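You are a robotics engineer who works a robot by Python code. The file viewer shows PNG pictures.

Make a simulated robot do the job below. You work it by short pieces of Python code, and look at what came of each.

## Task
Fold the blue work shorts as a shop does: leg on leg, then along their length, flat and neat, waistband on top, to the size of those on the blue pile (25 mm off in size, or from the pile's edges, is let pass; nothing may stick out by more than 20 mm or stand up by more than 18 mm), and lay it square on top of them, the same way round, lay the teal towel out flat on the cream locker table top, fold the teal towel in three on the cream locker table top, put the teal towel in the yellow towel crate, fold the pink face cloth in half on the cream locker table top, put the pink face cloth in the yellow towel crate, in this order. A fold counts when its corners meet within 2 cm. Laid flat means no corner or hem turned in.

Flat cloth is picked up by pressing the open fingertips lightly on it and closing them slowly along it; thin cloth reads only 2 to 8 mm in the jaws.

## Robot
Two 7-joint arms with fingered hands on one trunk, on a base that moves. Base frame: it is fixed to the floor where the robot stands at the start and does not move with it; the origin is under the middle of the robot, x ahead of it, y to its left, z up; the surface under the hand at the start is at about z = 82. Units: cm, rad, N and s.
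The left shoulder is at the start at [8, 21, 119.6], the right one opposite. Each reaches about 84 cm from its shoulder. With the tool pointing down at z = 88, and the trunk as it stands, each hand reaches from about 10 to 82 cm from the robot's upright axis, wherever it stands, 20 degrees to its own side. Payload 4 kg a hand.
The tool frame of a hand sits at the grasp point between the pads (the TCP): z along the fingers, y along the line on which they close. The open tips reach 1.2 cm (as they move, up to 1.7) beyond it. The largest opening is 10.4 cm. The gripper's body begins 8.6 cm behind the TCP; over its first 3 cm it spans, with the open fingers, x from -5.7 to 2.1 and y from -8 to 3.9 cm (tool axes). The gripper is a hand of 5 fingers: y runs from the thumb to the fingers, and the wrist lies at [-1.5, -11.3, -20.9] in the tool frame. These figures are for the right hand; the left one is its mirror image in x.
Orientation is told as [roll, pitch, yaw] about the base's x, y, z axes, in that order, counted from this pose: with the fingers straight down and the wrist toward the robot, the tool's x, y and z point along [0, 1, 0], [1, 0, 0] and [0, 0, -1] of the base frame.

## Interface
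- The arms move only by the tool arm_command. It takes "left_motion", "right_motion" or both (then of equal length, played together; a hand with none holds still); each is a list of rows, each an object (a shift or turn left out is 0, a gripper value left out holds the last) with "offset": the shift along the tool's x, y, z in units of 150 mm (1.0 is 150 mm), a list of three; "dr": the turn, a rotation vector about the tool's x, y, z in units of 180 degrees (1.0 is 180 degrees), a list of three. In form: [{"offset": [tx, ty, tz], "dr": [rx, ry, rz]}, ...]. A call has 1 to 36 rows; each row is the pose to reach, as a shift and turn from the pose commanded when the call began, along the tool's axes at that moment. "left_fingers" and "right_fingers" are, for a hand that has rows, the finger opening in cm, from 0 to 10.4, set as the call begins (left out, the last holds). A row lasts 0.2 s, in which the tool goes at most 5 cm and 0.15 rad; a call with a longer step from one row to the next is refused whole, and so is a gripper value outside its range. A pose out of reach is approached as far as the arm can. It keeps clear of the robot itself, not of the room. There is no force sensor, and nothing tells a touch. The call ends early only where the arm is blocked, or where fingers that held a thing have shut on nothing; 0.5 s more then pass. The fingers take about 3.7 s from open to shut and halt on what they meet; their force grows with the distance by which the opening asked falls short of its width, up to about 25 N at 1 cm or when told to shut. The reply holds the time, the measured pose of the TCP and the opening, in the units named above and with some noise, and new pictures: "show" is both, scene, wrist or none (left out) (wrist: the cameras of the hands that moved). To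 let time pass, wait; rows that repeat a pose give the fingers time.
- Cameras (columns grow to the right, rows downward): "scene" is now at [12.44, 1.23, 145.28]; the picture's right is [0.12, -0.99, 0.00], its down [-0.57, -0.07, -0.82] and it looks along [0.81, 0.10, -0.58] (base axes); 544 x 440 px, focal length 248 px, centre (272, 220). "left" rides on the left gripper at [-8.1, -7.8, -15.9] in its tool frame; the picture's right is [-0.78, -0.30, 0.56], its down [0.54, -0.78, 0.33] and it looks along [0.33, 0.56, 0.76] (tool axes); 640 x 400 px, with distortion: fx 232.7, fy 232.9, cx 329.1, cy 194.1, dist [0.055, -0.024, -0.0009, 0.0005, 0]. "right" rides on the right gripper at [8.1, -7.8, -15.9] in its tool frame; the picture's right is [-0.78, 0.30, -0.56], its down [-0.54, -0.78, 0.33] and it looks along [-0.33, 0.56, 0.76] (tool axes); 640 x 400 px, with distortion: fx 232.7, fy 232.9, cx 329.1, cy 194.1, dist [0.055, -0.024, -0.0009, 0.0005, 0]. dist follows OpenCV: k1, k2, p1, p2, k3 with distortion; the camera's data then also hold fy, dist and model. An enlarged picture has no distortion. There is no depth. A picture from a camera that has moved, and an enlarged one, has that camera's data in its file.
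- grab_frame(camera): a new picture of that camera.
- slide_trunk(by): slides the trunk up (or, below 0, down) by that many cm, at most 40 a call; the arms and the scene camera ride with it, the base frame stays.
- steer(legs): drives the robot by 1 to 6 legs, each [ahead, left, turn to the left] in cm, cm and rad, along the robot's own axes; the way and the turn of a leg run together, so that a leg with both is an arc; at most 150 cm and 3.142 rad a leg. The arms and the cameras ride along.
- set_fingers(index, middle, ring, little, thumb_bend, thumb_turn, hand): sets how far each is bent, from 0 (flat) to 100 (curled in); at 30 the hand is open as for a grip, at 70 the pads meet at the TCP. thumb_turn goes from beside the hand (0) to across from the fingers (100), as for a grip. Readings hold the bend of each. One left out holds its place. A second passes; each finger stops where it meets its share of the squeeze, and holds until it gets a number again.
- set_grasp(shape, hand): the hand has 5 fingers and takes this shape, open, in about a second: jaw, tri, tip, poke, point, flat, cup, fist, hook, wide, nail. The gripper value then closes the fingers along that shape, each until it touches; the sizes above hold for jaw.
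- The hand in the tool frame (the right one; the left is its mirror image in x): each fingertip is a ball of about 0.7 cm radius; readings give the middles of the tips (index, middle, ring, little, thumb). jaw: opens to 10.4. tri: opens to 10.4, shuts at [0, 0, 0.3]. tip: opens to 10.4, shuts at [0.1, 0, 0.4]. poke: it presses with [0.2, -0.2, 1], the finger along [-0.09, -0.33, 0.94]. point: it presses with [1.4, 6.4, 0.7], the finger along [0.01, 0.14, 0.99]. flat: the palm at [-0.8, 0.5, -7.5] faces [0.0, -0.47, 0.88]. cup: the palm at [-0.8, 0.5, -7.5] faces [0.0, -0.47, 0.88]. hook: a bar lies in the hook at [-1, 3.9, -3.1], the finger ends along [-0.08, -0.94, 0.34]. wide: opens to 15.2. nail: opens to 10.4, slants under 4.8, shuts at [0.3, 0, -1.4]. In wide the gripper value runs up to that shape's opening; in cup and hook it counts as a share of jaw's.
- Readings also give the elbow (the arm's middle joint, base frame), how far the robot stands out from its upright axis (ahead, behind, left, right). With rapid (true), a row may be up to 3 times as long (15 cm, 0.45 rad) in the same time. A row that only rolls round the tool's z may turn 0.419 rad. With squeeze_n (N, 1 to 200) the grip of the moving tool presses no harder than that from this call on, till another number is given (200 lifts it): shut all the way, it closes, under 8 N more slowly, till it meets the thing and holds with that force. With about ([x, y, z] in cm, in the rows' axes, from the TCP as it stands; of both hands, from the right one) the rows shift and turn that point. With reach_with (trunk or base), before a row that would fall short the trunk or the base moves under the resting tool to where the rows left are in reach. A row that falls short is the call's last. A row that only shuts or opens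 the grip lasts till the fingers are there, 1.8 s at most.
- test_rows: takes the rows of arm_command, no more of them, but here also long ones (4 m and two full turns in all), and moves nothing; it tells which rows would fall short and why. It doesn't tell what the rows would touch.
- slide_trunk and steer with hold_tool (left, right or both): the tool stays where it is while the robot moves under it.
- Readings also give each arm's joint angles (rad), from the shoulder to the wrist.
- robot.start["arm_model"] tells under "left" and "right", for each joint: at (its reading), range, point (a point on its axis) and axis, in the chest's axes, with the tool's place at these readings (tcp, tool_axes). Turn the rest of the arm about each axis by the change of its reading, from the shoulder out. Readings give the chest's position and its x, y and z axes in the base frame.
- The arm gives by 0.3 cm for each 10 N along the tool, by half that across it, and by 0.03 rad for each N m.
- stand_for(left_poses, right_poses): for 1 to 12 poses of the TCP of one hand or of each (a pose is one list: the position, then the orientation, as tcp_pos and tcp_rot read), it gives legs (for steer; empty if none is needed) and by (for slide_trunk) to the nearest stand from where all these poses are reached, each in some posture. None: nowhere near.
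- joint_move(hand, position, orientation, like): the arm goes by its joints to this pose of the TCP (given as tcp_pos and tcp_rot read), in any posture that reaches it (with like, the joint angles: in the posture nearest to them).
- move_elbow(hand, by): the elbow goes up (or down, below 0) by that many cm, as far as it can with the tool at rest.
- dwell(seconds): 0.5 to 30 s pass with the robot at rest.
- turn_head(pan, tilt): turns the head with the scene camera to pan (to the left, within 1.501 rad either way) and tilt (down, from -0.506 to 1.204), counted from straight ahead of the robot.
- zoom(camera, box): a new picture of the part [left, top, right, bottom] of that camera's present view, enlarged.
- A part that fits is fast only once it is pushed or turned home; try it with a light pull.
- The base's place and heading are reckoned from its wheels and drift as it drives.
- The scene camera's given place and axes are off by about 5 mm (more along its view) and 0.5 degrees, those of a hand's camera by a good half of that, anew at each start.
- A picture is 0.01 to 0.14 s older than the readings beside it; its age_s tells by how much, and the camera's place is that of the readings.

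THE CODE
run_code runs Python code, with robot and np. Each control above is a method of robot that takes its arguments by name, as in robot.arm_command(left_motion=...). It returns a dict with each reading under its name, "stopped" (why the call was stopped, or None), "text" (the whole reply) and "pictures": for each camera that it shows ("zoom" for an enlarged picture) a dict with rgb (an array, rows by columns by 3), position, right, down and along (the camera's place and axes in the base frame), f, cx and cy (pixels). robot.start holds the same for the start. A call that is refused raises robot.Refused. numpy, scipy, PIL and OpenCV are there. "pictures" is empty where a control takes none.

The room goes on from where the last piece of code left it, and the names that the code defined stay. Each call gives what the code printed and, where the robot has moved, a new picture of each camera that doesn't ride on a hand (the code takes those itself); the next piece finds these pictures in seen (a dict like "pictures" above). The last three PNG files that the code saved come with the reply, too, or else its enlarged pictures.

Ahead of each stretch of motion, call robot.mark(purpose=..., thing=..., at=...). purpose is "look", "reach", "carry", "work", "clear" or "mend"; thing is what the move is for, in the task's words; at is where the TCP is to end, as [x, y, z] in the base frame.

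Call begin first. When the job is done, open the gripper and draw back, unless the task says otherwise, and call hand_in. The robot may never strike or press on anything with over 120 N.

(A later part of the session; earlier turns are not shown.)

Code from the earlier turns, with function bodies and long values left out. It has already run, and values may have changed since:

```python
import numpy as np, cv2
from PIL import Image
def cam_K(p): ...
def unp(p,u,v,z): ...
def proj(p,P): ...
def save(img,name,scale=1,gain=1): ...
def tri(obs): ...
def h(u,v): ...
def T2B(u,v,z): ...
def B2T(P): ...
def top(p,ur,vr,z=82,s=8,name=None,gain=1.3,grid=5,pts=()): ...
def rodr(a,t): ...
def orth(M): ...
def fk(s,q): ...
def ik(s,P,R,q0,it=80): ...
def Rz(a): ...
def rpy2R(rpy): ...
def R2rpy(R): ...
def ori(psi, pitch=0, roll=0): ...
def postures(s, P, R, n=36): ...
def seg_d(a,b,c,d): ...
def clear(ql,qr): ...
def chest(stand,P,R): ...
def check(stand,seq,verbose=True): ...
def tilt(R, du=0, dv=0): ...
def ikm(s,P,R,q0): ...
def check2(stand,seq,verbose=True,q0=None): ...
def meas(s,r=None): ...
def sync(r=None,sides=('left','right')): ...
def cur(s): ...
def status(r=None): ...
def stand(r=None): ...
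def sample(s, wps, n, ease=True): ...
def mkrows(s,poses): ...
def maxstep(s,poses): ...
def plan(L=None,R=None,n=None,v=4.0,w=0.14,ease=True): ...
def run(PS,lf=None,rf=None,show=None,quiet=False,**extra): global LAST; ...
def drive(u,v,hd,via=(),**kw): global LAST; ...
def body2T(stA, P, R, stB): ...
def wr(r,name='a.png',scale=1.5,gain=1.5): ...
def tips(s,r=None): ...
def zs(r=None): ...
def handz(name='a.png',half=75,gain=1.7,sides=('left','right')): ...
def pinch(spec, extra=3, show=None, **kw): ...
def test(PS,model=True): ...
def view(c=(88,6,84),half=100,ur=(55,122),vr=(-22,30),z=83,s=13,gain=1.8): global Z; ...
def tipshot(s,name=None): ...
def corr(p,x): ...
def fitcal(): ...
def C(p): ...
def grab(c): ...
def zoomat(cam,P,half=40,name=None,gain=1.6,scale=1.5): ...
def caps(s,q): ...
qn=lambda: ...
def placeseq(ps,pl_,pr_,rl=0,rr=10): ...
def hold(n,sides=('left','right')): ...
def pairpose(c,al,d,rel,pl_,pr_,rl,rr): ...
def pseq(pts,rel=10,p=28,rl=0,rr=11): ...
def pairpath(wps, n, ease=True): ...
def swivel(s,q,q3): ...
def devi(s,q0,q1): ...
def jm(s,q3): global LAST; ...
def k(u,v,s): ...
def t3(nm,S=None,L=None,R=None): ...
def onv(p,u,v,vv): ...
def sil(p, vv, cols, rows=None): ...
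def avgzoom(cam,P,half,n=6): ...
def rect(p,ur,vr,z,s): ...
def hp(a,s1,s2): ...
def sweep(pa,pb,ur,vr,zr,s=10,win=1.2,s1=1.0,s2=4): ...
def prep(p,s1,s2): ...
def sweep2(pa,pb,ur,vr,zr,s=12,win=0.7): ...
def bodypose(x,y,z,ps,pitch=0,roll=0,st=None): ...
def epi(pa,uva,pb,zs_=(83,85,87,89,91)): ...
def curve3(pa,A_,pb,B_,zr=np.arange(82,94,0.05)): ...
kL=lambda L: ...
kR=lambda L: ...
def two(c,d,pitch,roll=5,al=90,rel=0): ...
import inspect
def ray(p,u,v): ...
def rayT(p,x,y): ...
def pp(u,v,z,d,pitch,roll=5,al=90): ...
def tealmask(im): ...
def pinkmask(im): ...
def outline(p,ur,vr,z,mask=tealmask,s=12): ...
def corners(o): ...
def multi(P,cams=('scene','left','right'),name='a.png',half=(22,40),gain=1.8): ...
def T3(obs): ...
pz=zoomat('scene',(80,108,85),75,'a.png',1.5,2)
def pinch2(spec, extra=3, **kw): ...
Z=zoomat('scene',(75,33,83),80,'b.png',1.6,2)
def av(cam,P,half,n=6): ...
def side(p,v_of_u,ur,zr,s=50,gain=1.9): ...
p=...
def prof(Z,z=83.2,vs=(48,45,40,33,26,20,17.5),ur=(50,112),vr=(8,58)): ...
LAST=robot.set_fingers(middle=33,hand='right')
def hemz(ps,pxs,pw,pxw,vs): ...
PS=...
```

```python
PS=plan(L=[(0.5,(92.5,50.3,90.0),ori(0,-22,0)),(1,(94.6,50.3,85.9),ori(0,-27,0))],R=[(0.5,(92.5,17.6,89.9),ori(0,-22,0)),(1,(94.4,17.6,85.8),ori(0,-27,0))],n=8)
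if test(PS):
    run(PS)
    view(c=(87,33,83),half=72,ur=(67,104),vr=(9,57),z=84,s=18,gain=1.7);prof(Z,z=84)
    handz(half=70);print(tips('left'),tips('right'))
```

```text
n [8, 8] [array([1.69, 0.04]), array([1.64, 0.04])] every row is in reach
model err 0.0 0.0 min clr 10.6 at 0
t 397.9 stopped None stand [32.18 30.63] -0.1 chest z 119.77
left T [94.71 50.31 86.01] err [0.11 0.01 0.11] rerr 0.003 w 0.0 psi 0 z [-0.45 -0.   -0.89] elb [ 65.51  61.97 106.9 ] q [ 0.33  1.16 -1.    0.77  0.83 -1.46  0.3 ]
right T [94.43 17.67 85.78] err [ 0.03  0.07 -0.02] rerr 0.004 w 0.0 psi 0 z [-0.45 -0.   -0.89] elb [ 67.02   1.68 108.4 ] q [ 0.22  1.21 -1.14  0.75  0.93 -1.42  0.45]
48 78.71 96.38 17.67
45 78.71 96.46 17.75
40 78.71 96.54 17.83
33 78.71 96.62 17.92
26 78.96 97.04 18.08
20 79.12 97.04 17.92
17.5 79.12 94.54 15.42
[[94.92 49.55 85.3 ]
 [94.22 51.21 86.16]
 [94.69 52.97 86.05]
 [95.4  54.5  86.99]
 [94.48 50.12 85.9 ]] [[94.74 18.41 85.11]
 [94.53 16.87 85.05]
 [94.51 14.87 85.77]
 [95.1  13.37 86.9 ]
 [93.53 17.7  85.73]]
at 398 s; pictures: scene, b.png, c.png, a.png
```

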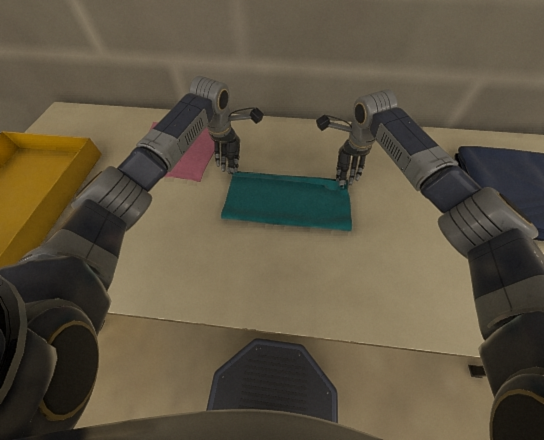

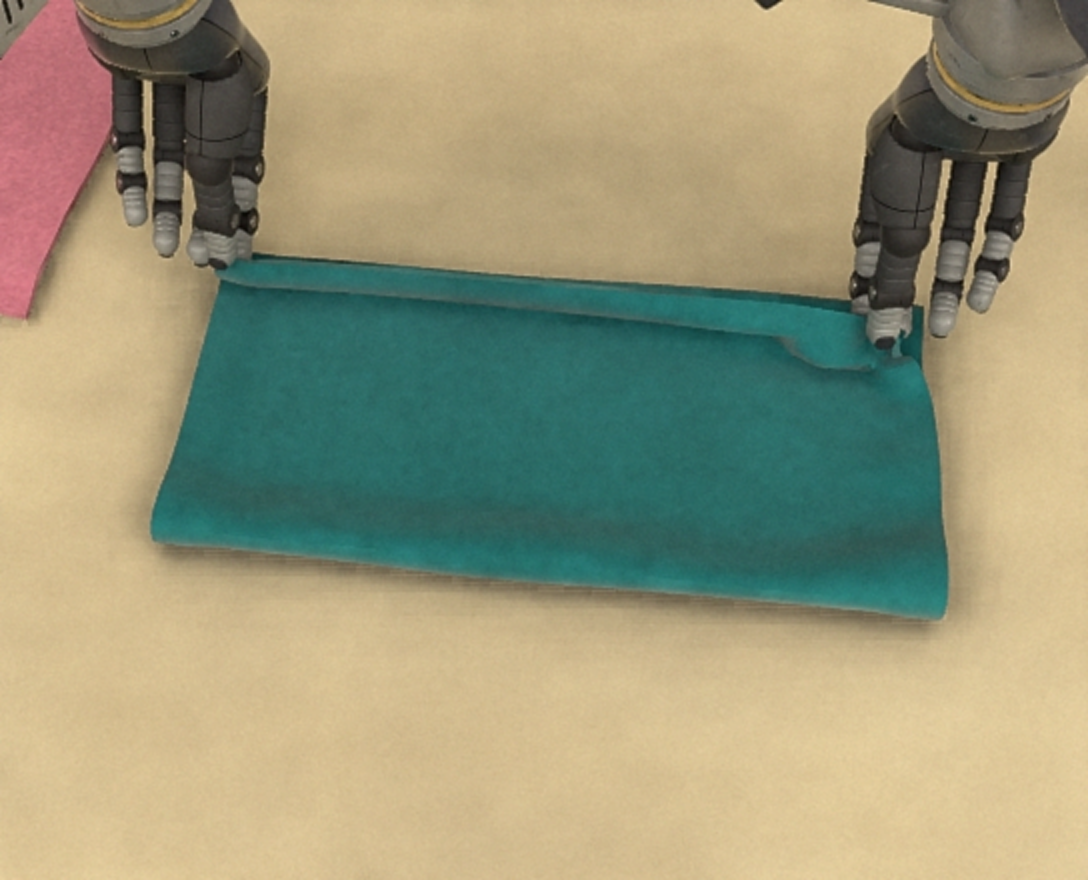

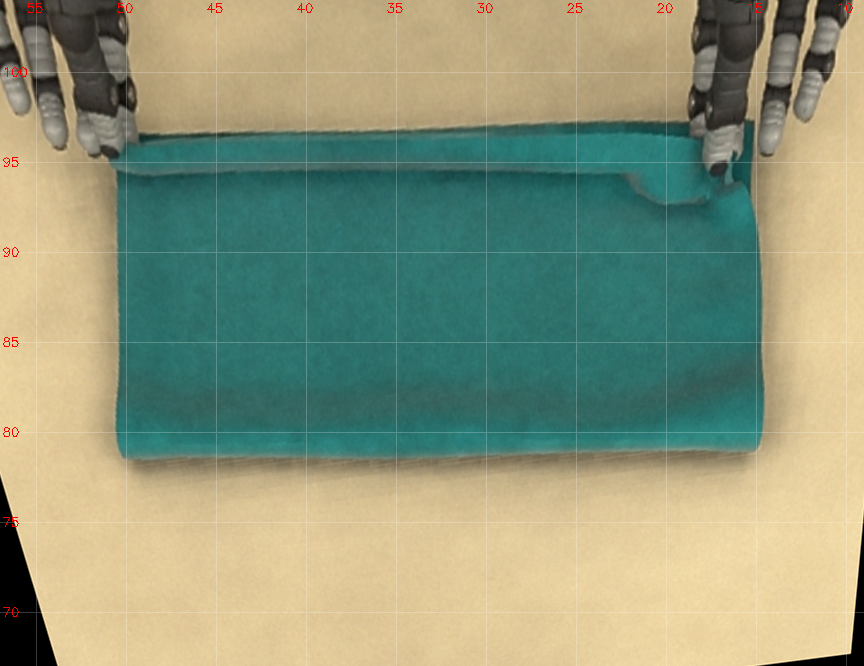

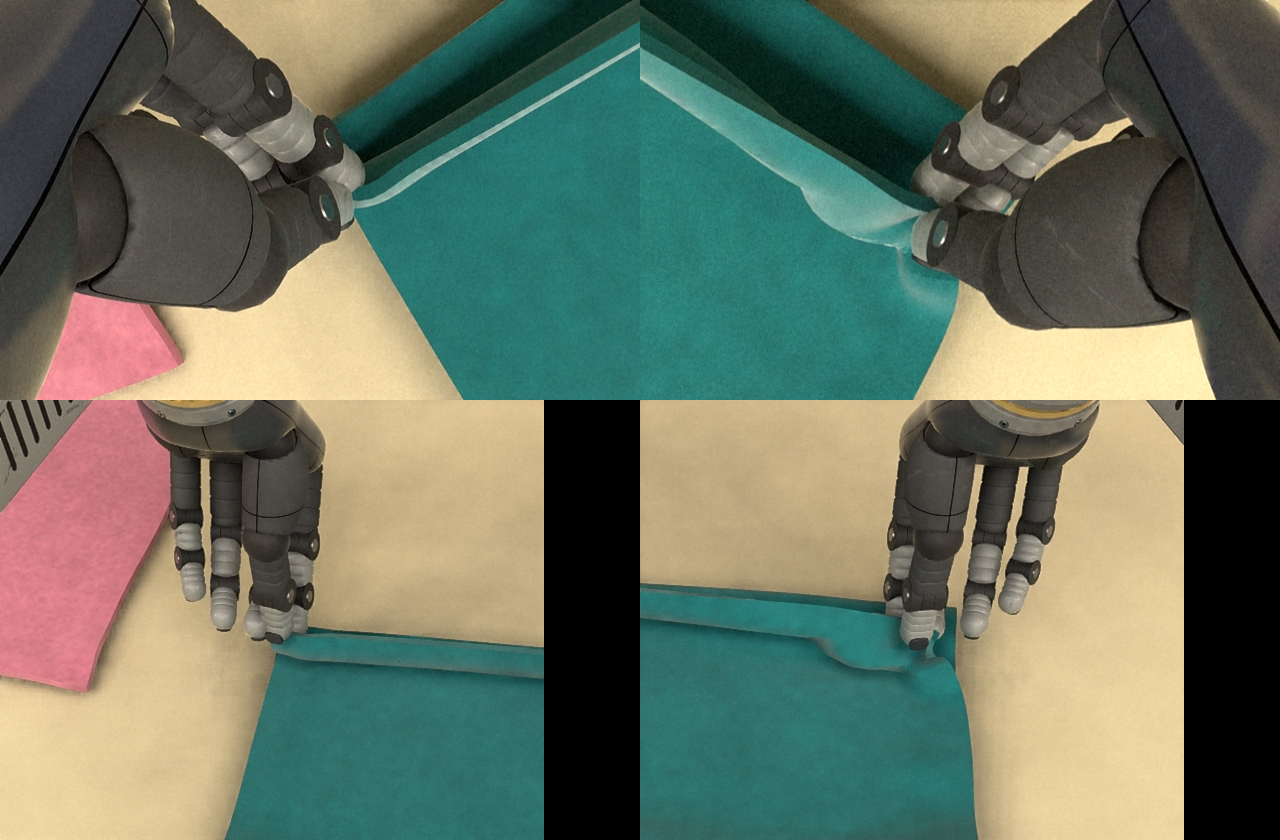

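```python
robot.mark(purpose='clear',thing='teal towel',at=T2B(99,50,91).tolist())
PS=plan(L=[(0.4,(94.7,50.3,86.0),ori(0,-23,0)),(1,(95.6,50.3,86.1),ori(0,-13,0))],R=[(0.4,(94.5,17.5,85.95),ori(0,-23,0)),(1,(95.5,17.3,86.05),ori(0,-13,0))],n=8,ease=False)
run(PS,lf=4.0,rf=4.0)
view(c=(87,33,83),half=72,ur=(67,104),vr=(9,57),z=84,s=18,gain=1.7);prof(Z,z=84)
handz(half=70)
```

```text
t 399.9 stopped None stand [32.18 30.63] -0.1 chest z 119.78
left T [95.57 50.24 86.15] err [-0.03 -0.06  0.05] rerr 0.002 w 3.84 psi 0 z [-0.23  0.   -0.97] elb [ 62.26  64.84 104.1 ] q [ 0.47  1.05 -1.06  1.07  0.7  -1.31  0.42]
right T [95.52 17.28 86.07] err [ 0.02 -0.02  0.02] rerr 0.003 w 4.12 psi 0 z [-0.22  0.   -0.97] elb [ 64.53  -1.76 105.9 ] q [ 0.37  1.11 -1.19  1.05  0.76 -1.29  0.59]
48 78.71 98.62 19.92
45 78.71 98.21 19.5
40 78.71 97.88 19.17
33 78.71 97.79 19.08
26 78.96 98.12 19.17
20 79.12 98.38 19.25
17.5 79.12 98.38 19.25
at 400 s; pictures: scene, b.png, c.png, a.png
```

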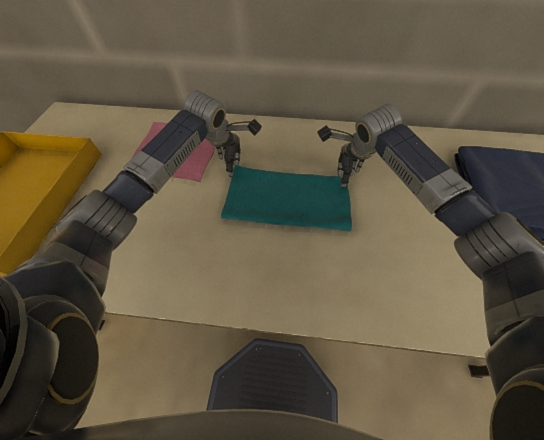

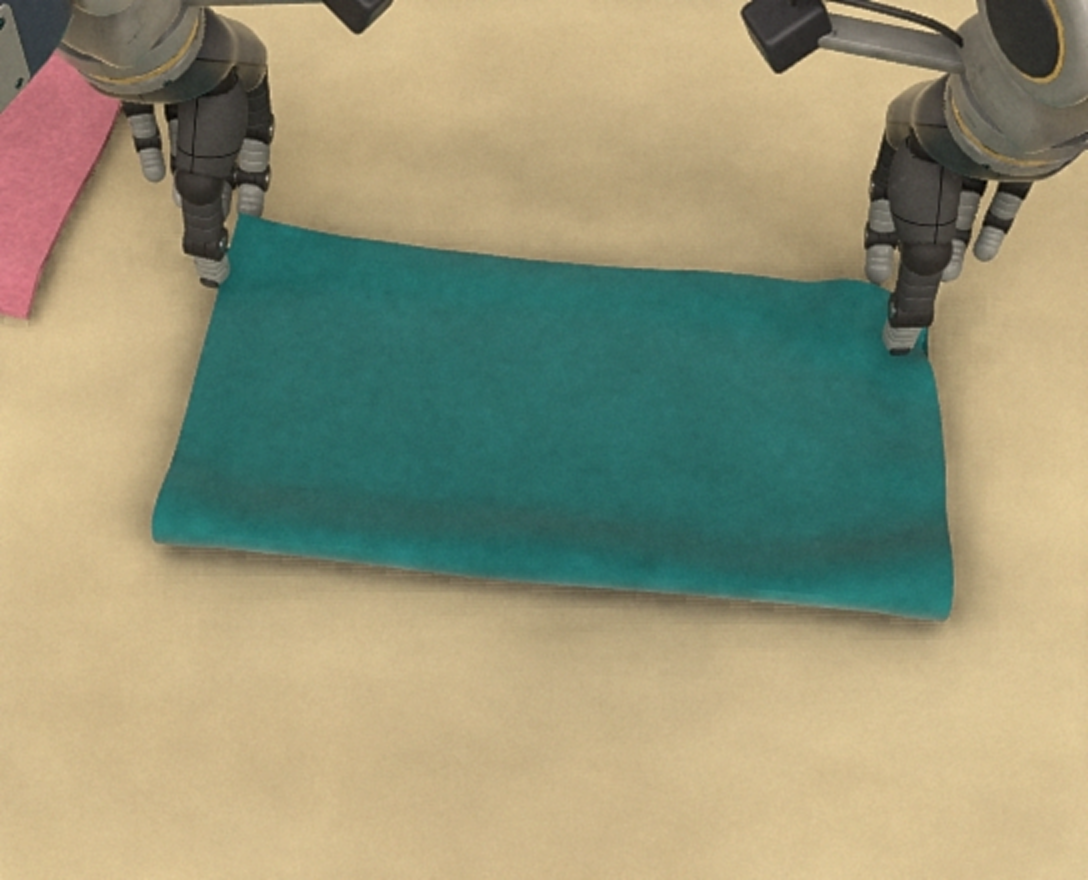

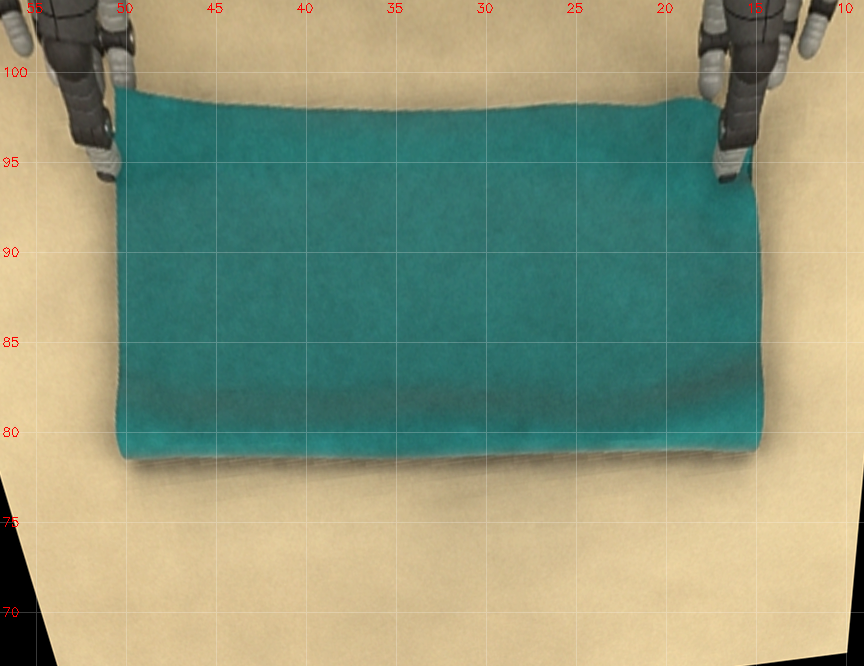

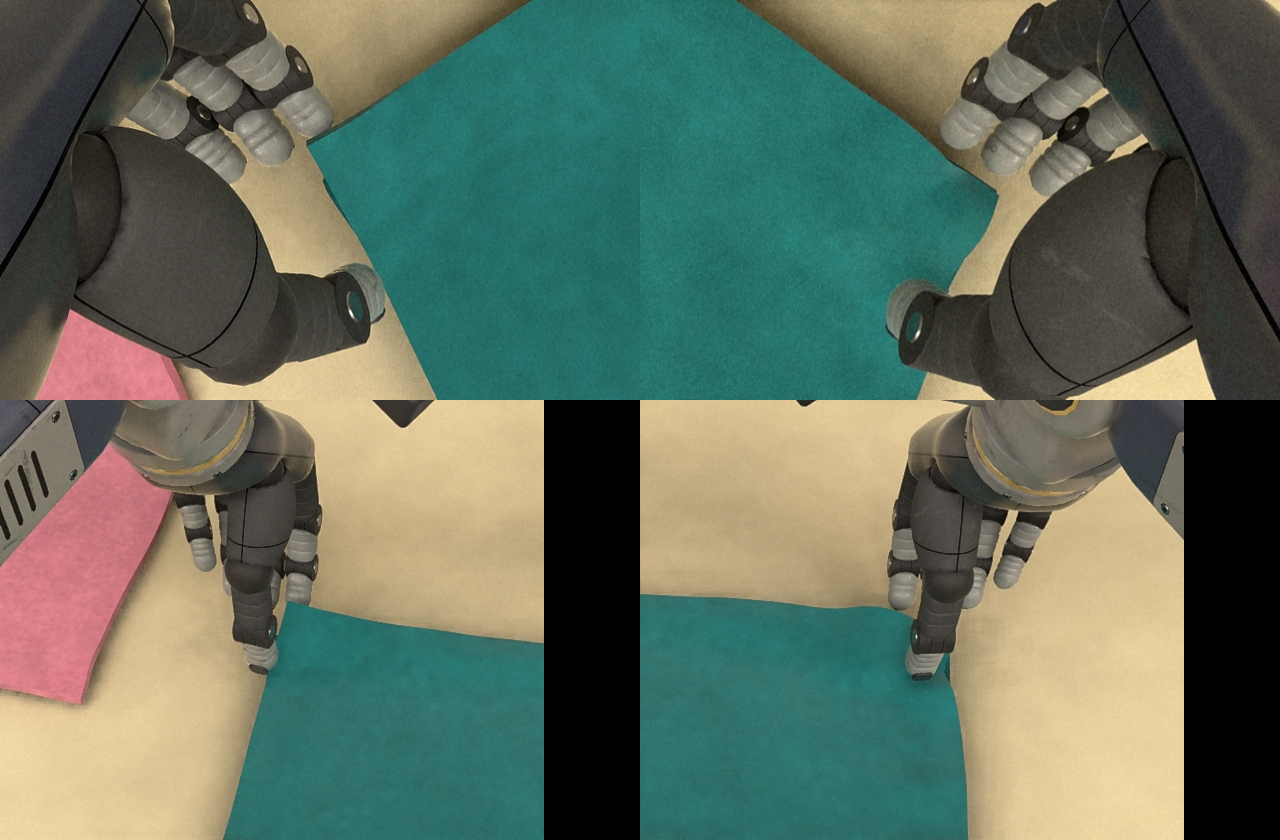

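```python
PS=plan(L=[(0.28,(97.2,51.2,89.5),ori(-5,-7,0)),(0.65,(95.8,55.5,91.0),ori(-30,12,0)),(1,(94,58.5,89.5),ori(-54,27,0))],
        R=[(0.28,(97.0,16.5,89.8),ori(5,-7,0)),(0.65,(96.2,10.8,91.0),ori(30,12,0)),(1,(95,7.5,89.5),ori(54,27,0))],n=16)
if test(PS):
    run(PS)
    ZL=zoomat('left',(86,50.5,84),100);ZR=zoomat('right',(87,15.3,84),100)
    a=side(ZL,lambda U:50.2+(U-79)*0.02,(76,99),(81,87.5));b=side(ZR,lambda U:14.8+(U-79)*0.02,(77,100),(81,87.5))
    Image.fromarray(np.vstack([a,b])).save('a.png')
    view(c=(87,33,83),half=72,ur=(67,104),vr=(9,57),z=84,s=18,gain=1.7);prof(Z,z=84)
```

```text
n [16, 16] [array([1.28, 0.13]), array([1.64, 0.13])] every row is in reach
model err 0.0 0.0 min clr 11.1 at 0
t 403.6 stopped None stand [32.18 30.63] -0.1 chest z 119.79
left T [94.08 58.48 89.58] err [ 0.08 -0.02  0.08] rerr 0.006 w 3.84 psi -54 z [ 0.27 -0.37 -0.89] elb [54.1  69.26 99.7 ] q [ 0.84  0.89 -0.79  0.93  1.66 -1.24 -1.34]
right T [95.07  7.53 89.54] err [0.07 0.03 0.04] rerr 0.002 w 4.12 psi 54 z [ 0.27  0.37 -0.89] elb [ 54.48  -8.41 100.3 ] q [ 0.83  0.9  -0.96  1.    1.73 -1.09 -1.26]
48 78.62 98.46 19.83
45 78.71 98.12 19.42
40 78.71 97.88 19.17
33 78.71 97.79 19.08
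26 78.96 98.12 19.17
20 79.12 98.29 19.17
17.5 79.12 98.21 19.08
at 404 s; pictures: scene, a.png, b.png, c.png
```

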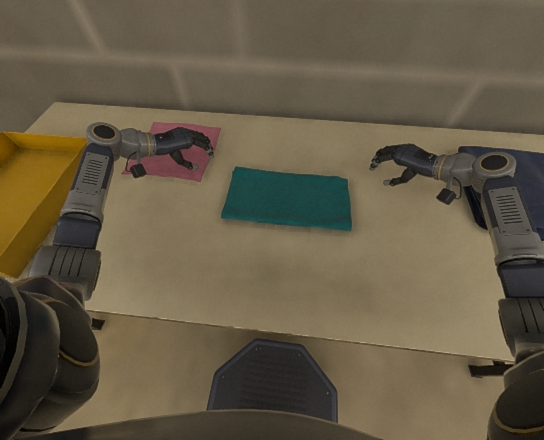

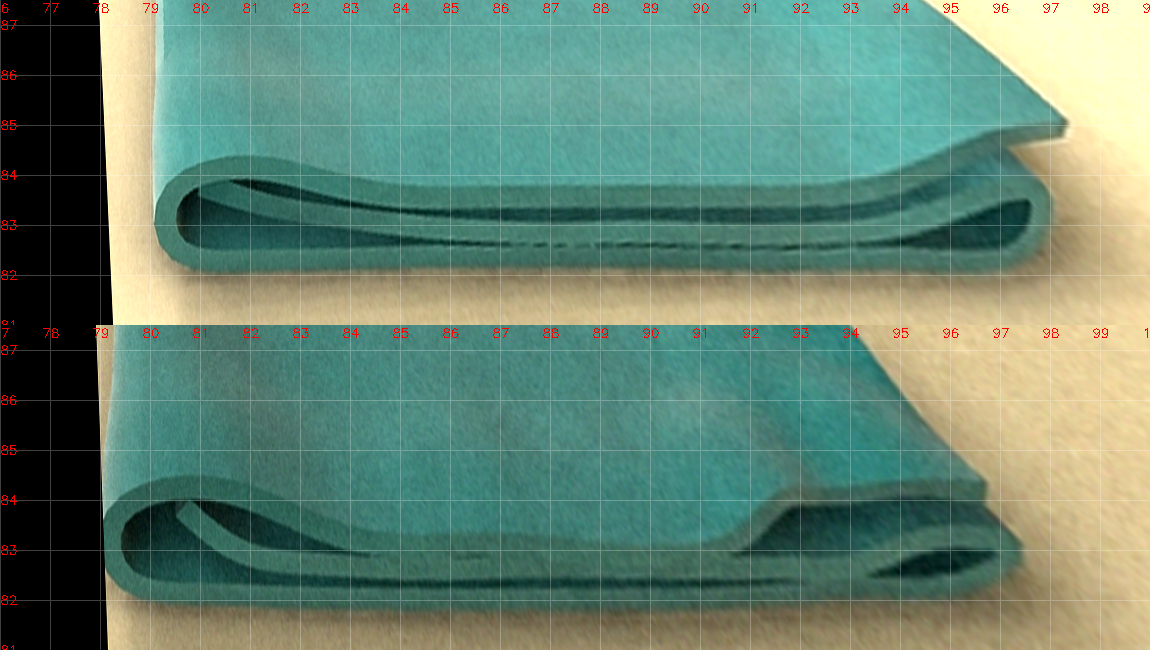

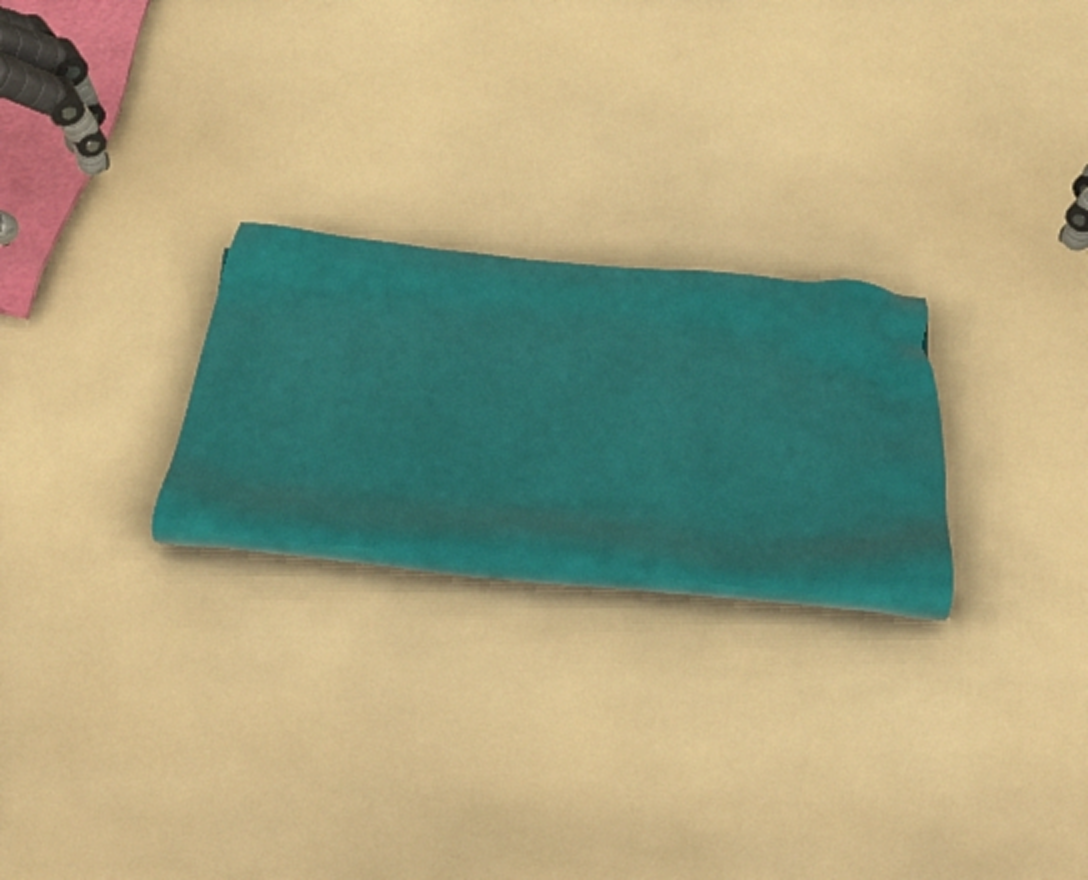

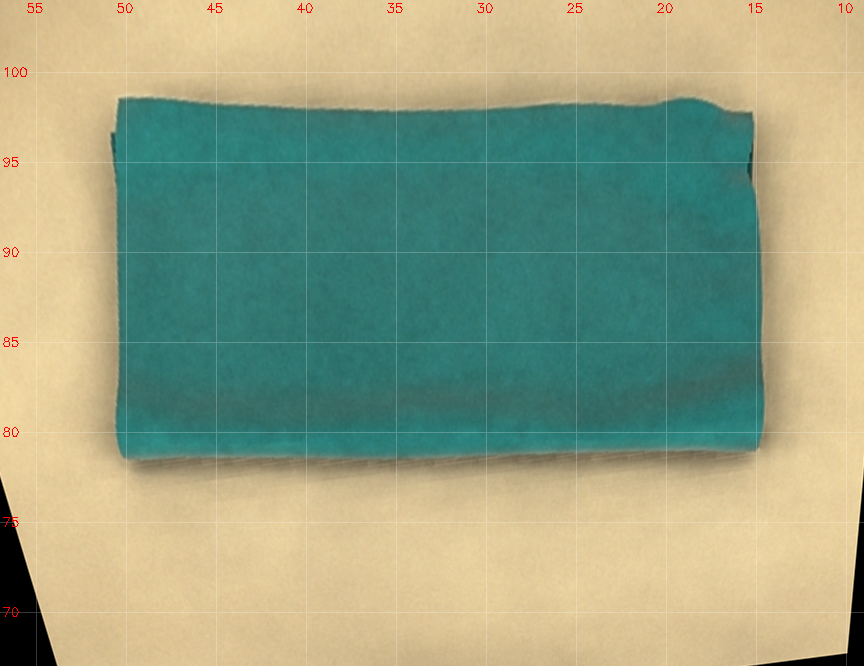

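```python
print(B2T(np.array(p['position'])),B2T(np.array(pz['position'])))
def rimz(p,pb,pt):
    B=B2T(unp(p,*pb,82.15));best=min(((np.linalg.norm(B2T(unp(p,*pt,z))[:2]-B[:2]),z) for z in np.arange(84,98,0.05)));return B.round(2),np.round(best,2)
print('NR',rimz(p,h(203,311),h(178,283)));print('FR',rimz(p,h(297,172),h(285,139)));print('NL',rimz(p,h(35,305),h(4,268)))
print('FR zoom',rimz(pz,h(707,270),h(648,171)))
for z in (89.5,90.2,91):
    print(z,[B2T(unp(p,*h(*q),z))[:2].round(1) for q in [(146,132),(285,139),(178,283),(4,268)]],[B2T(unp(pz,*h(*q),z))[:2].round(1) for q in [(178,141),(648,171)]])
print('floor FL',B2T(unp(pz,*h(258,240),82.5)))
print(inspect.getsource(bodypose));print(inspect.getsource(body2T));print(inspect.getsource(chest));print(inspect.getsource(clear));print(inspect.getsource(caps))
print(LAST['text'][:1500])
```

```text
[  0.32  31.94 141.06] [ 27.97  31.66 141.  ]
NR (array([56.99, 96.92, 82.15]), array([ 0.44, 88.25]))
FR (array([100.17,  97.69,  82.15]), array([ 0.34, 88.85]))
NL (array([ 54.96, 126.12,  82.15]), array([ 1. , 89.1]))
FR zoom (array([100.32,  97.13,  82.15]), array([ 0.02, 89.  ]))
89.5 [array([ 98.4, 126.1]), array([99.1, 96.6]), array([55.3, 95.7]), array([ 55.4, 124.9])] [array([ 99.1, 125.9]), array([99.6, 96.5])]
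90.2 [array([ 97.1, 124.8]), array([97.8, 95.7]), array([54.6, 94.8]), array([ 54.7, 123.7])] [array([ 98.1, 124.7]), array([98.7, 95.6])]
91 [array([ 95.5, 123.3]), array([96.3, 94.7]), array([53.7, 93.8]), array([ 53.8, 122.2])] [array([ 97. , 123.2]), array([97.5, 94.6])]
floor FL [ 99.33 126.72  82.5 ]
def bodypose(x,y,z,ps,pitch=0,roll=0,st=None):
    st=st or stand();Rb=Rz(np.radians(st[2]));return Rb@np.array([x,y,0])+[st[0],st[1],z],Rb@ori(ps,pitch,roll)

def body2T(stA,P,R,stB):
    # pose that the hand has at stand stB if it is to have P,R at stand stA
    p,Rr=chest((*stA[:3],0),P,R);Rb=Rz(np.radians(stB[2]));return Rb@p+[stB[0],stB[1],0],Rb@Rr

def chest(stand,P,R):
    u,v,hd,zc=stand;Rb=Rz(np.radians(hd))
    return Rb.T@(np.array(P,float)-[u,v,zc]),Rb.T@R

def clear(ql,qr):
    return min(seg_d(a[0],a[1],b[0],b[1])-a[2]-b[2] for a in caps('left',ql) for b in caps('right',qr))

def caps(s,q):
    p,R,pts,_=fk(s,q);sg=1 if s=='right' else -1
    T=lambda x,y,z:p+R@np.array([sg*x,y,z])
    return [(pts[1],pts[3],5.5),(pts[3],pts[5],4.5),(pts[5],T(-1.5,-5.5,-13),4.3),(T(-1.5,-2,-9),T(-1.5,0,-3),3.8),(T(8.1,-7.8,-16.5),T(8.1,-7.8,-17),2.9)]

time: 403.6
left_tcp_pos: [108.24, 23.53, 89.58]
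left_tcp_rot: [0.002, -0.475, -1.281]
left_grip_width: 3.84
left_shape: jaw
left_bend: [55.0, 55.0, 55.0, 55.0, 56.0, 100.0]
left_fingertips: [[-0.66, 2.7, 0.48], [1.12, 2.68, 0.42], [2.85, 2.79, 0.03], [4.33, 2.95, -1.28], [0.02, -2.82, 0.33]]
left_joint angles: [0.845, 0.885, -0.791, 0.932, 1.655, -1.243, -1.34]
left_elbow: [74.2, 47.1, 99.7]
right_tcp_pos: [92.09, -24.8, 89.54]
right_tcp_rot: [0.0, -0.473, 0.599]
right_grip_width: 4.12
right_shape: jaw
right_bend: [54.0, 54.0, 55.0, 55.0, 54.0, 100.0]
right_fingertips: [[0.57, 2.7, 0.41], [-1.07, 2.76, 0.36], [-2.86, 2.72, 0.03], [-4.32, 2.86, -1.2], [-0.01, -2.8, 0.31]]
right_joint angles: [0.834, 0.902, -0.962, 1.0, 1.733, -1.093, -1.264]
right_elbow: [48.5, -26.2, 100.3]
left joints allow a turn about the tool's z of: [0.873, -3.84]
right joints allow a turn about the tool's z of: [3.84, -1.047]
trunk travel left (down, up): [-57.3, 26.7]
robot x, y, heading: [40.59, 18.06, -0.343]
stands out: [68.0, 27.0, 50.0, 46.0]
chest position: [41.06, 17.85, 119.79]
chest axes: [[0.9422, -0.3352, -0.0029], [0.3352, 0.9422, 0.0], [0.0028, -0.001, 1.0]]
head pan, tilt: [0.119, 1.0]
at 404 s; pictures: none, as the robot has not moved
```

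```python
qL0=np.array([0.84,0.99,-1.32,1.86,0.68,-1.58,0.77]);qR0=np.array([0.7,1.14,-1.43,1.83,0.74,-1.54,1.0])
SEP=25.5
def crate_seq(uc=78.3):
    return [two((uc,v,z),SEP,pt,roll=0,al=180) for v,z,pt in [(101,111,5),(101,105,2),(101.5,99.5,0),(107,97,-4),(113,92,-8),(118,85.3,-12),(120,85.5,-5),(119,95,0)]]
res=[]
for hd in (35,45,55,65,75):
  for u0 in (30,36,42):
    for v0 in (50,58,66,74,82):
      for zc in (119.7,126):
        st=(u0,v0,hd,zc);seq=crate_seq()
        # transition from plain carry pose
        c0=Rz(np.radians(hd))@np.array([52,0,0])+[u0,v0,111];pre=[]
        for a in np.linspace(0,1,5)[:-1]:
            pre.append(two(c0*(1-a)+a*np.array([78.3,101,111]),SEP,5,roll=0,al=(90+hd)*(1-a)+180*a))
        ql,qr=qL0.copy(),qR0.copy();worst=0;mc=99;mq4=9;mq6=0;ez=999;mx4=0
        for (pl,Rl),(pr,Rr) in pre+seq:
            ql,el=ikm('left',*chest(st,pl,Rl),ql);qr,er=ikm('right',*chest(st,pr,Rr),qr)
            worst=max(worst,el,er);mc=min(mc,clear(ql,qr));mq4=min(mq4,ql[3],qr[3]);mx4=max(mx4,ql[3],qr[3]);mq6=max(mq6,abs(ql[5]),abs(qr[5]));ez=min(ez,fk('left',ql)[2][3][2]+zc,fk('right',qr)[2][3][2]+zc)
            if worst>0.3:break
        if worst<=0.3: res.append((st,round(mc,1),round(mq4,2),round(mx4,2),round(mq6,2),round(ez)))
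for r_ in res: print(r_)
```

```text
((36, 82, 35, 126), np.float64(3.5), np.float64(0.15), np.float64(1.98), np.float64(2.01), 113)
((42, 82, 35, 126), np.float64(3.5), np.float64(0.62), np.float64(2.08), np.float64(2.01), 112)
((30, 82, 45, 119.7), np.float64(3.5), np.float64(0.35), np.float64(1.84), np.float64(2.01), 108)
((30, 82, 45, 126), np.float64(3.5), np.float64(0.03), np.float64(1.9), np.float64(2.01), 113)
((36, 74, 45, 119.7), np.float64(3.3), np.float64(0.03), np.float64(1.87), np.float64(2.01), 108)
((36, 82, 45, 119.7), np.float64(3.5), np.float64(0.76), np.float64(1.89), np.float64(2.01), 106)
((36, 82, 45, 126), np.float64(3.5), np.float64(0.62), np.float64(1.96), np.float64(2.01), 112)
((42, 74, 45, 119.7), np.float64(3.5), np.float64(0.53), np.float64(1.95), np.float64(2.01), 107)
((42, 74, 45, 126), np.float64(3.5), np.float64(0.34), np.float64(2.02), np.float64(2.0), 112)
((42, 82, 45, 126), np.float64(3.5), np.float64(0.9), np.float64(2.03), np.float64(2.01), 110)
((30, 82, 55, 119.7), np.float64(3.5), np.float64(0.69), np.float64(1.84), np.float64(2.01), 106)
((30, 82, 55, 126), np.float64(3.5), np.float64(0.54), np.float64(1.9), np.float64(2.01), 112)
((36, 74, 55, 119.7), np.float64(3.5), np.float64(0.56), np.float64(1.85), np.float64(2.01), 107)
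((36, 74, 55, 126), np.float64(3.5), np.float64(0.38), np.float64(1.91), np.float64(2.0), 112)
((36, 82, 55, 119.7), np.float64(3.5), np.float64(1.0), np.float64(1.89), np.float64(2.01), 104)
((36, 82, 55, 126), np.float64(3.5), np.float64(0.88), np.float64(1.95), np.float64(2.01), 110)
((42, 66, 55, 119.7), np.float64(3.5), np.float64(0.09), np.float64(1.86), np.float64(2.0), 108)
((42, 74, 55, 119.7), np.float64(3.5), np.float64(0.84), np.float64(1.91), np.float64(2.01), 105)
((42, 74, 55, 126), np.float64(3.5), np.float64(0.71), np.float64(1.97), np.float64(2.0), 111)
((42, 82, 55, 126), np.float64(2.7), np.float64(1.11), np.float64(2.0), np.float64(2.01), 108)
((30, 74, 65, 119.7), np.float64(3.5), np.float64(0.48), np.float64(1.84), np.float64(2.01), 106)
((30, 74, 65, 126), np.float64(3.5), np.float64(0.27), np.float64(1.9), np.float64(2.01), 112)
((30, 82, 65, 119.7), np.float64(3.5), np.float64(0.86), np.float64(1.91), np.float64(2.01), 104)
((30, 82, 65, 126), np.float64(3.5), np.float64(0.73), np.float64(1.97), np.float64(2.01), 110)
((36, 66, 65, 119.7), np.float64(3.5), np.float64(0.18), np.float64(1.82), np.float64(2.01), 107)
((36, 74, 65, 119.7), np.float64(3.5), np.float64(0.83), np.float64(1.87), np.float64(2.01), 105)
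((36, 74, 65, 126), np.float64(3.5), np.float64(0.7), np.float64(1.93), np.float64(2.01), 110)
((36, 82, 65, 119.7), np.float64(1.6), np.float64(1.18), np.float64(1.95), np.float64(2.01), 102)
((36, 82, 65, 126), np.float64(0.6), np.float64(1.07), np.float64(2.01), np.float64(2.01), 108)
((42, 66, 65, 119.7), np.float64(3.5), np.float64(0.6), np.float64(1.84), np.float64(2.0), 106)
((42, 66, 65, 126), np.float64(3.5), np.float64(0.43), np.float64(1.9), np.float64(2.01), 111)
((42, 74, 65, 119.7), np.float64(3.5), np.float64(1.06), np.float64(1.92), np.float64(2.01), 103)
((42, 74, 65, 126), np.float64(3.5), np.float64(0.95), np.float64(1.98), np.float64(2.0), 109)
((42, 82, 65, 119.7), np.float64(0.2), np.float64(1.38), np.float64(2.02), np.float64(2.01), 100)
((42, 82, 65, 126), np.float64(-1.1), np.float64(1.28), np.float64(2.09), np.float64(2.01), 106)
((30, 74, 75, 119.7), np.float64(3.5), np.float64(0.29), np.float64(1.92), np.float64(2.01), 105)
((30, 82, 75, 119.7), np.float64(1.7), np.float64(0.61), np.float64(1.99), np.float64(2.01), 102)
((30, 82, 75, 126), np.float64(0.8), np.float64(0.44), np.float64(2.05), np.float64(2.01), 109)
((36, 66, 75, 119.7), np.float64(3.5), np.float64(0.44), np.float64(1.87), np.float64(2.01), 105)
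((36, 66, 75, 126), np.float64(3.5), np.float64(0.21), np.float64(1.93), np.float64(2.01), 111)
((36, 74, 75, 119.7), np.float64(3.5), np.float64(0.81), np.float64(1.95), np.float64(2.01), 103)
((36, 74, 75, 126), np.float64(3.5), np.float64(0.68), np.float64(2.02), np.float64(2.01), 109)
((36, 82, 75, 119.7), np.float64(-1.6), np.float64(1.02), np.float64(2.05), np.float64(2.01), 100)
((36, 82, 75, 126), np.float64(-2.4), np.float64(0.9), np.float64(2.12), np.float64(2.01), 104)
((42, 58, 75, 119.7), np.float64(3.5), np.float64(0.12), np.float64(1.82), np.float64(2.01), 107)
((42, 66, 75, 119.7), np.float64(3.5), np.float64(0.85), np.float64(1.89), np.float64(2.01), 104)
((42, 66, 75, 126), np.float64(3.5), np.float64(0.72), np.float64(1.96), np.float64(2.01), 110)
((42, 74, 75, 119.7), np.float64(3.5), np.float64(1.13), np.float64(2.02), np.float64(2.01), 101)
((42, 74, 75, 126), np.float64(2.9), np.float64(1.02), np.float64(2.08), np.float64(2.01), 107)
((42, 82, 75, 119.7), np.float64(-3.7), np.float64(1.32), np.float64(2.12), np.float64(2.01), 98)
((42, 82, 75, 126), np.float64(-5.0), np.float64(1.21), np.float64(2.2), np.float64(2.01), 100)
at 404 s; pictures: none, as the robot has not moved
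```

```python
robot.mark(purpose='reach',thing='teal towel',at=T2B(96.0,45.45,83.55).tolist())
PS=plan(L=[(0.45,(95.2,51,90.5),ori(-24,10,0)),(0.82,(96.1,45.45,87.0),ori(0,-8,0)),(1,(96.1,45.45,83.58),ori(0,-8.6,0))],
        R=[(0.45,(96,14.5,90.5),ori(24,10,0)),(0.82,(96.5,19.95,87.0),ori(0,-8,0)),(1,(96.5,19.95,83.58),ori(0,-8.6,0))],n=16)
if test(PS):
    run(PS,lf=4.7,rf=4.7);zs();handz(half=70)
```

```text
n [16, 16] [array([1.8 , 0.12]), array([1.77, 0.12])] every row is in reach
model err 0.0 0.0 min clr 3.5 at 15
t 407.3 stopped None stand [32.18 30.63] -0.1 chest z 119.8
left T [96.16 45.45 83.68] err [0.06 0.   0.1 ] rerr 0.004 w 4.67 psi 0 z [-0.15 -0.   -0.99] elb [ 62.12  62.24 102.1 ] q [ 0.38  0.97 -1.05  1.07  0.56 -1.22  0.52]
right T [96.57 19.96 83.73] err [0.07 0.01 0.15] rerr 0.008 w 4.6 psi 0 z [-0.14  0.   -0.99] elb [ 64.33  -0.02 104.5 ] q [ 0.31  1.06 -1.19  1.02  0.64 -1.18  0.67]
left cmd 83.58 dz 0.1 tip z [82.86 82.9  83.18 84.41 83.86] w 4.67 [52.0, 52.0, 52.0, 52.0, 52.0, 100.0]
right cmd 83.58 dz 0.15 tip z [82.92 82.87 83.31 84.44 83.92] w 4.6 [53.0, 52.0, 52.0, 52.0, 54.0, 100.0]
at 407 s; pictures: scene, a.png
```

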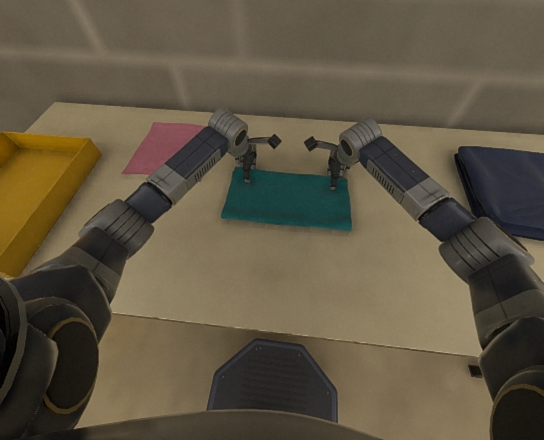

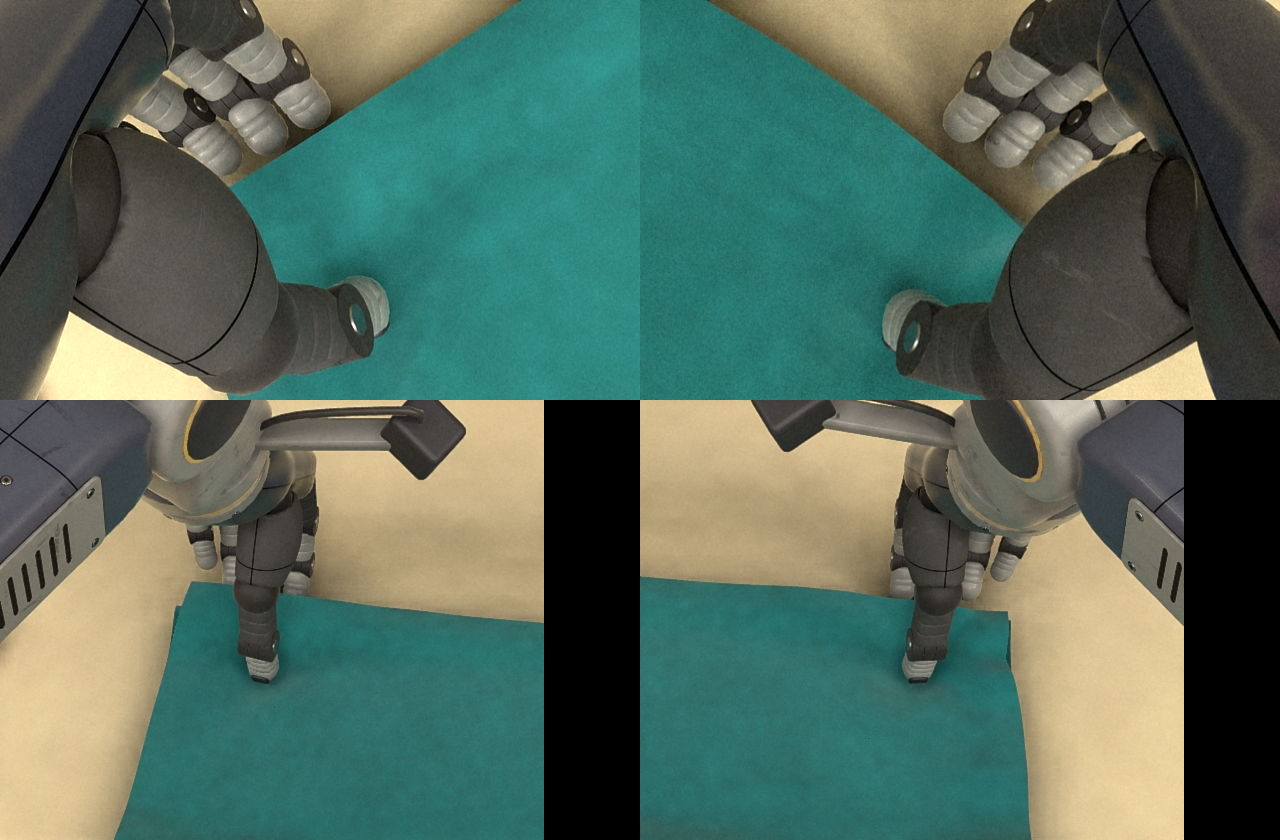

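```python
pinch2({'left':(-1.65,83.45,0,-8.6,-17),'right':(-1.65,83.45,0,-8.6,-17)});zs()
handz('b.png',half=70)
robot.mark(purpose='carry',thing='teal towel',at=T2B(65.5,118,85.4).tolist())
PL,_=cur('left');PR,_=cur('right');print(PL,PR)
PS=plan(L=[(1,PL+[-2.0,0,6.0],ori(0,-10,0))],R=[(1,PR+[-2.0,0,6.0],ori(0,-10,0))],n=5)
run(PS);handz(half=130)
view(c=(87,33,83),half=72,ur=(67,104),vr=(9,57),z=84,s=18,gain=1.7)
```

```text
left cmd 83.45 dz 0.13 tip z [83.1  83.06 83.56 84.75 83.72] w 0.0 [70.0, 71.0, 72.0, 72.0, 66.0, 100.0]
right cmd 83.45 dz 0.15 tip z [83.08 83.13 83.59 84.72 83.66] w 0.0 [70.0, 71.0, 72.0, 72.0, 67.0, 100.0]
[94.45 45.45 83.45] [94.85 19.95 83.45]
t 412.0 stopped None stand [32.18 30.63] -0.1 chest z 119.71
left T [92.45 45.45 89.52] err [ 0.   -0.    0.07] rerr 0.003 w 0.0 psi 0 z [-0.17  0.   -0.98] elb [ 61.86  64.17 102.9 ] q [ 0.46  1.01 -1.05  1.31  0.6  -1.45  0.58]
right T [92.85 19.97 89.42] err [-0.    0.02 -0.03] rerr 0.004 w 0.0 psi 0 z [-0.17 -0.   -0.99] elb [ 64.03  -2.15 105.4 ] q [ 0.39  1.1  -1.18  1.26  0.68 -1.4   0.72]
at 412 s; pictures: scene, a.png, b.png, c.png
```

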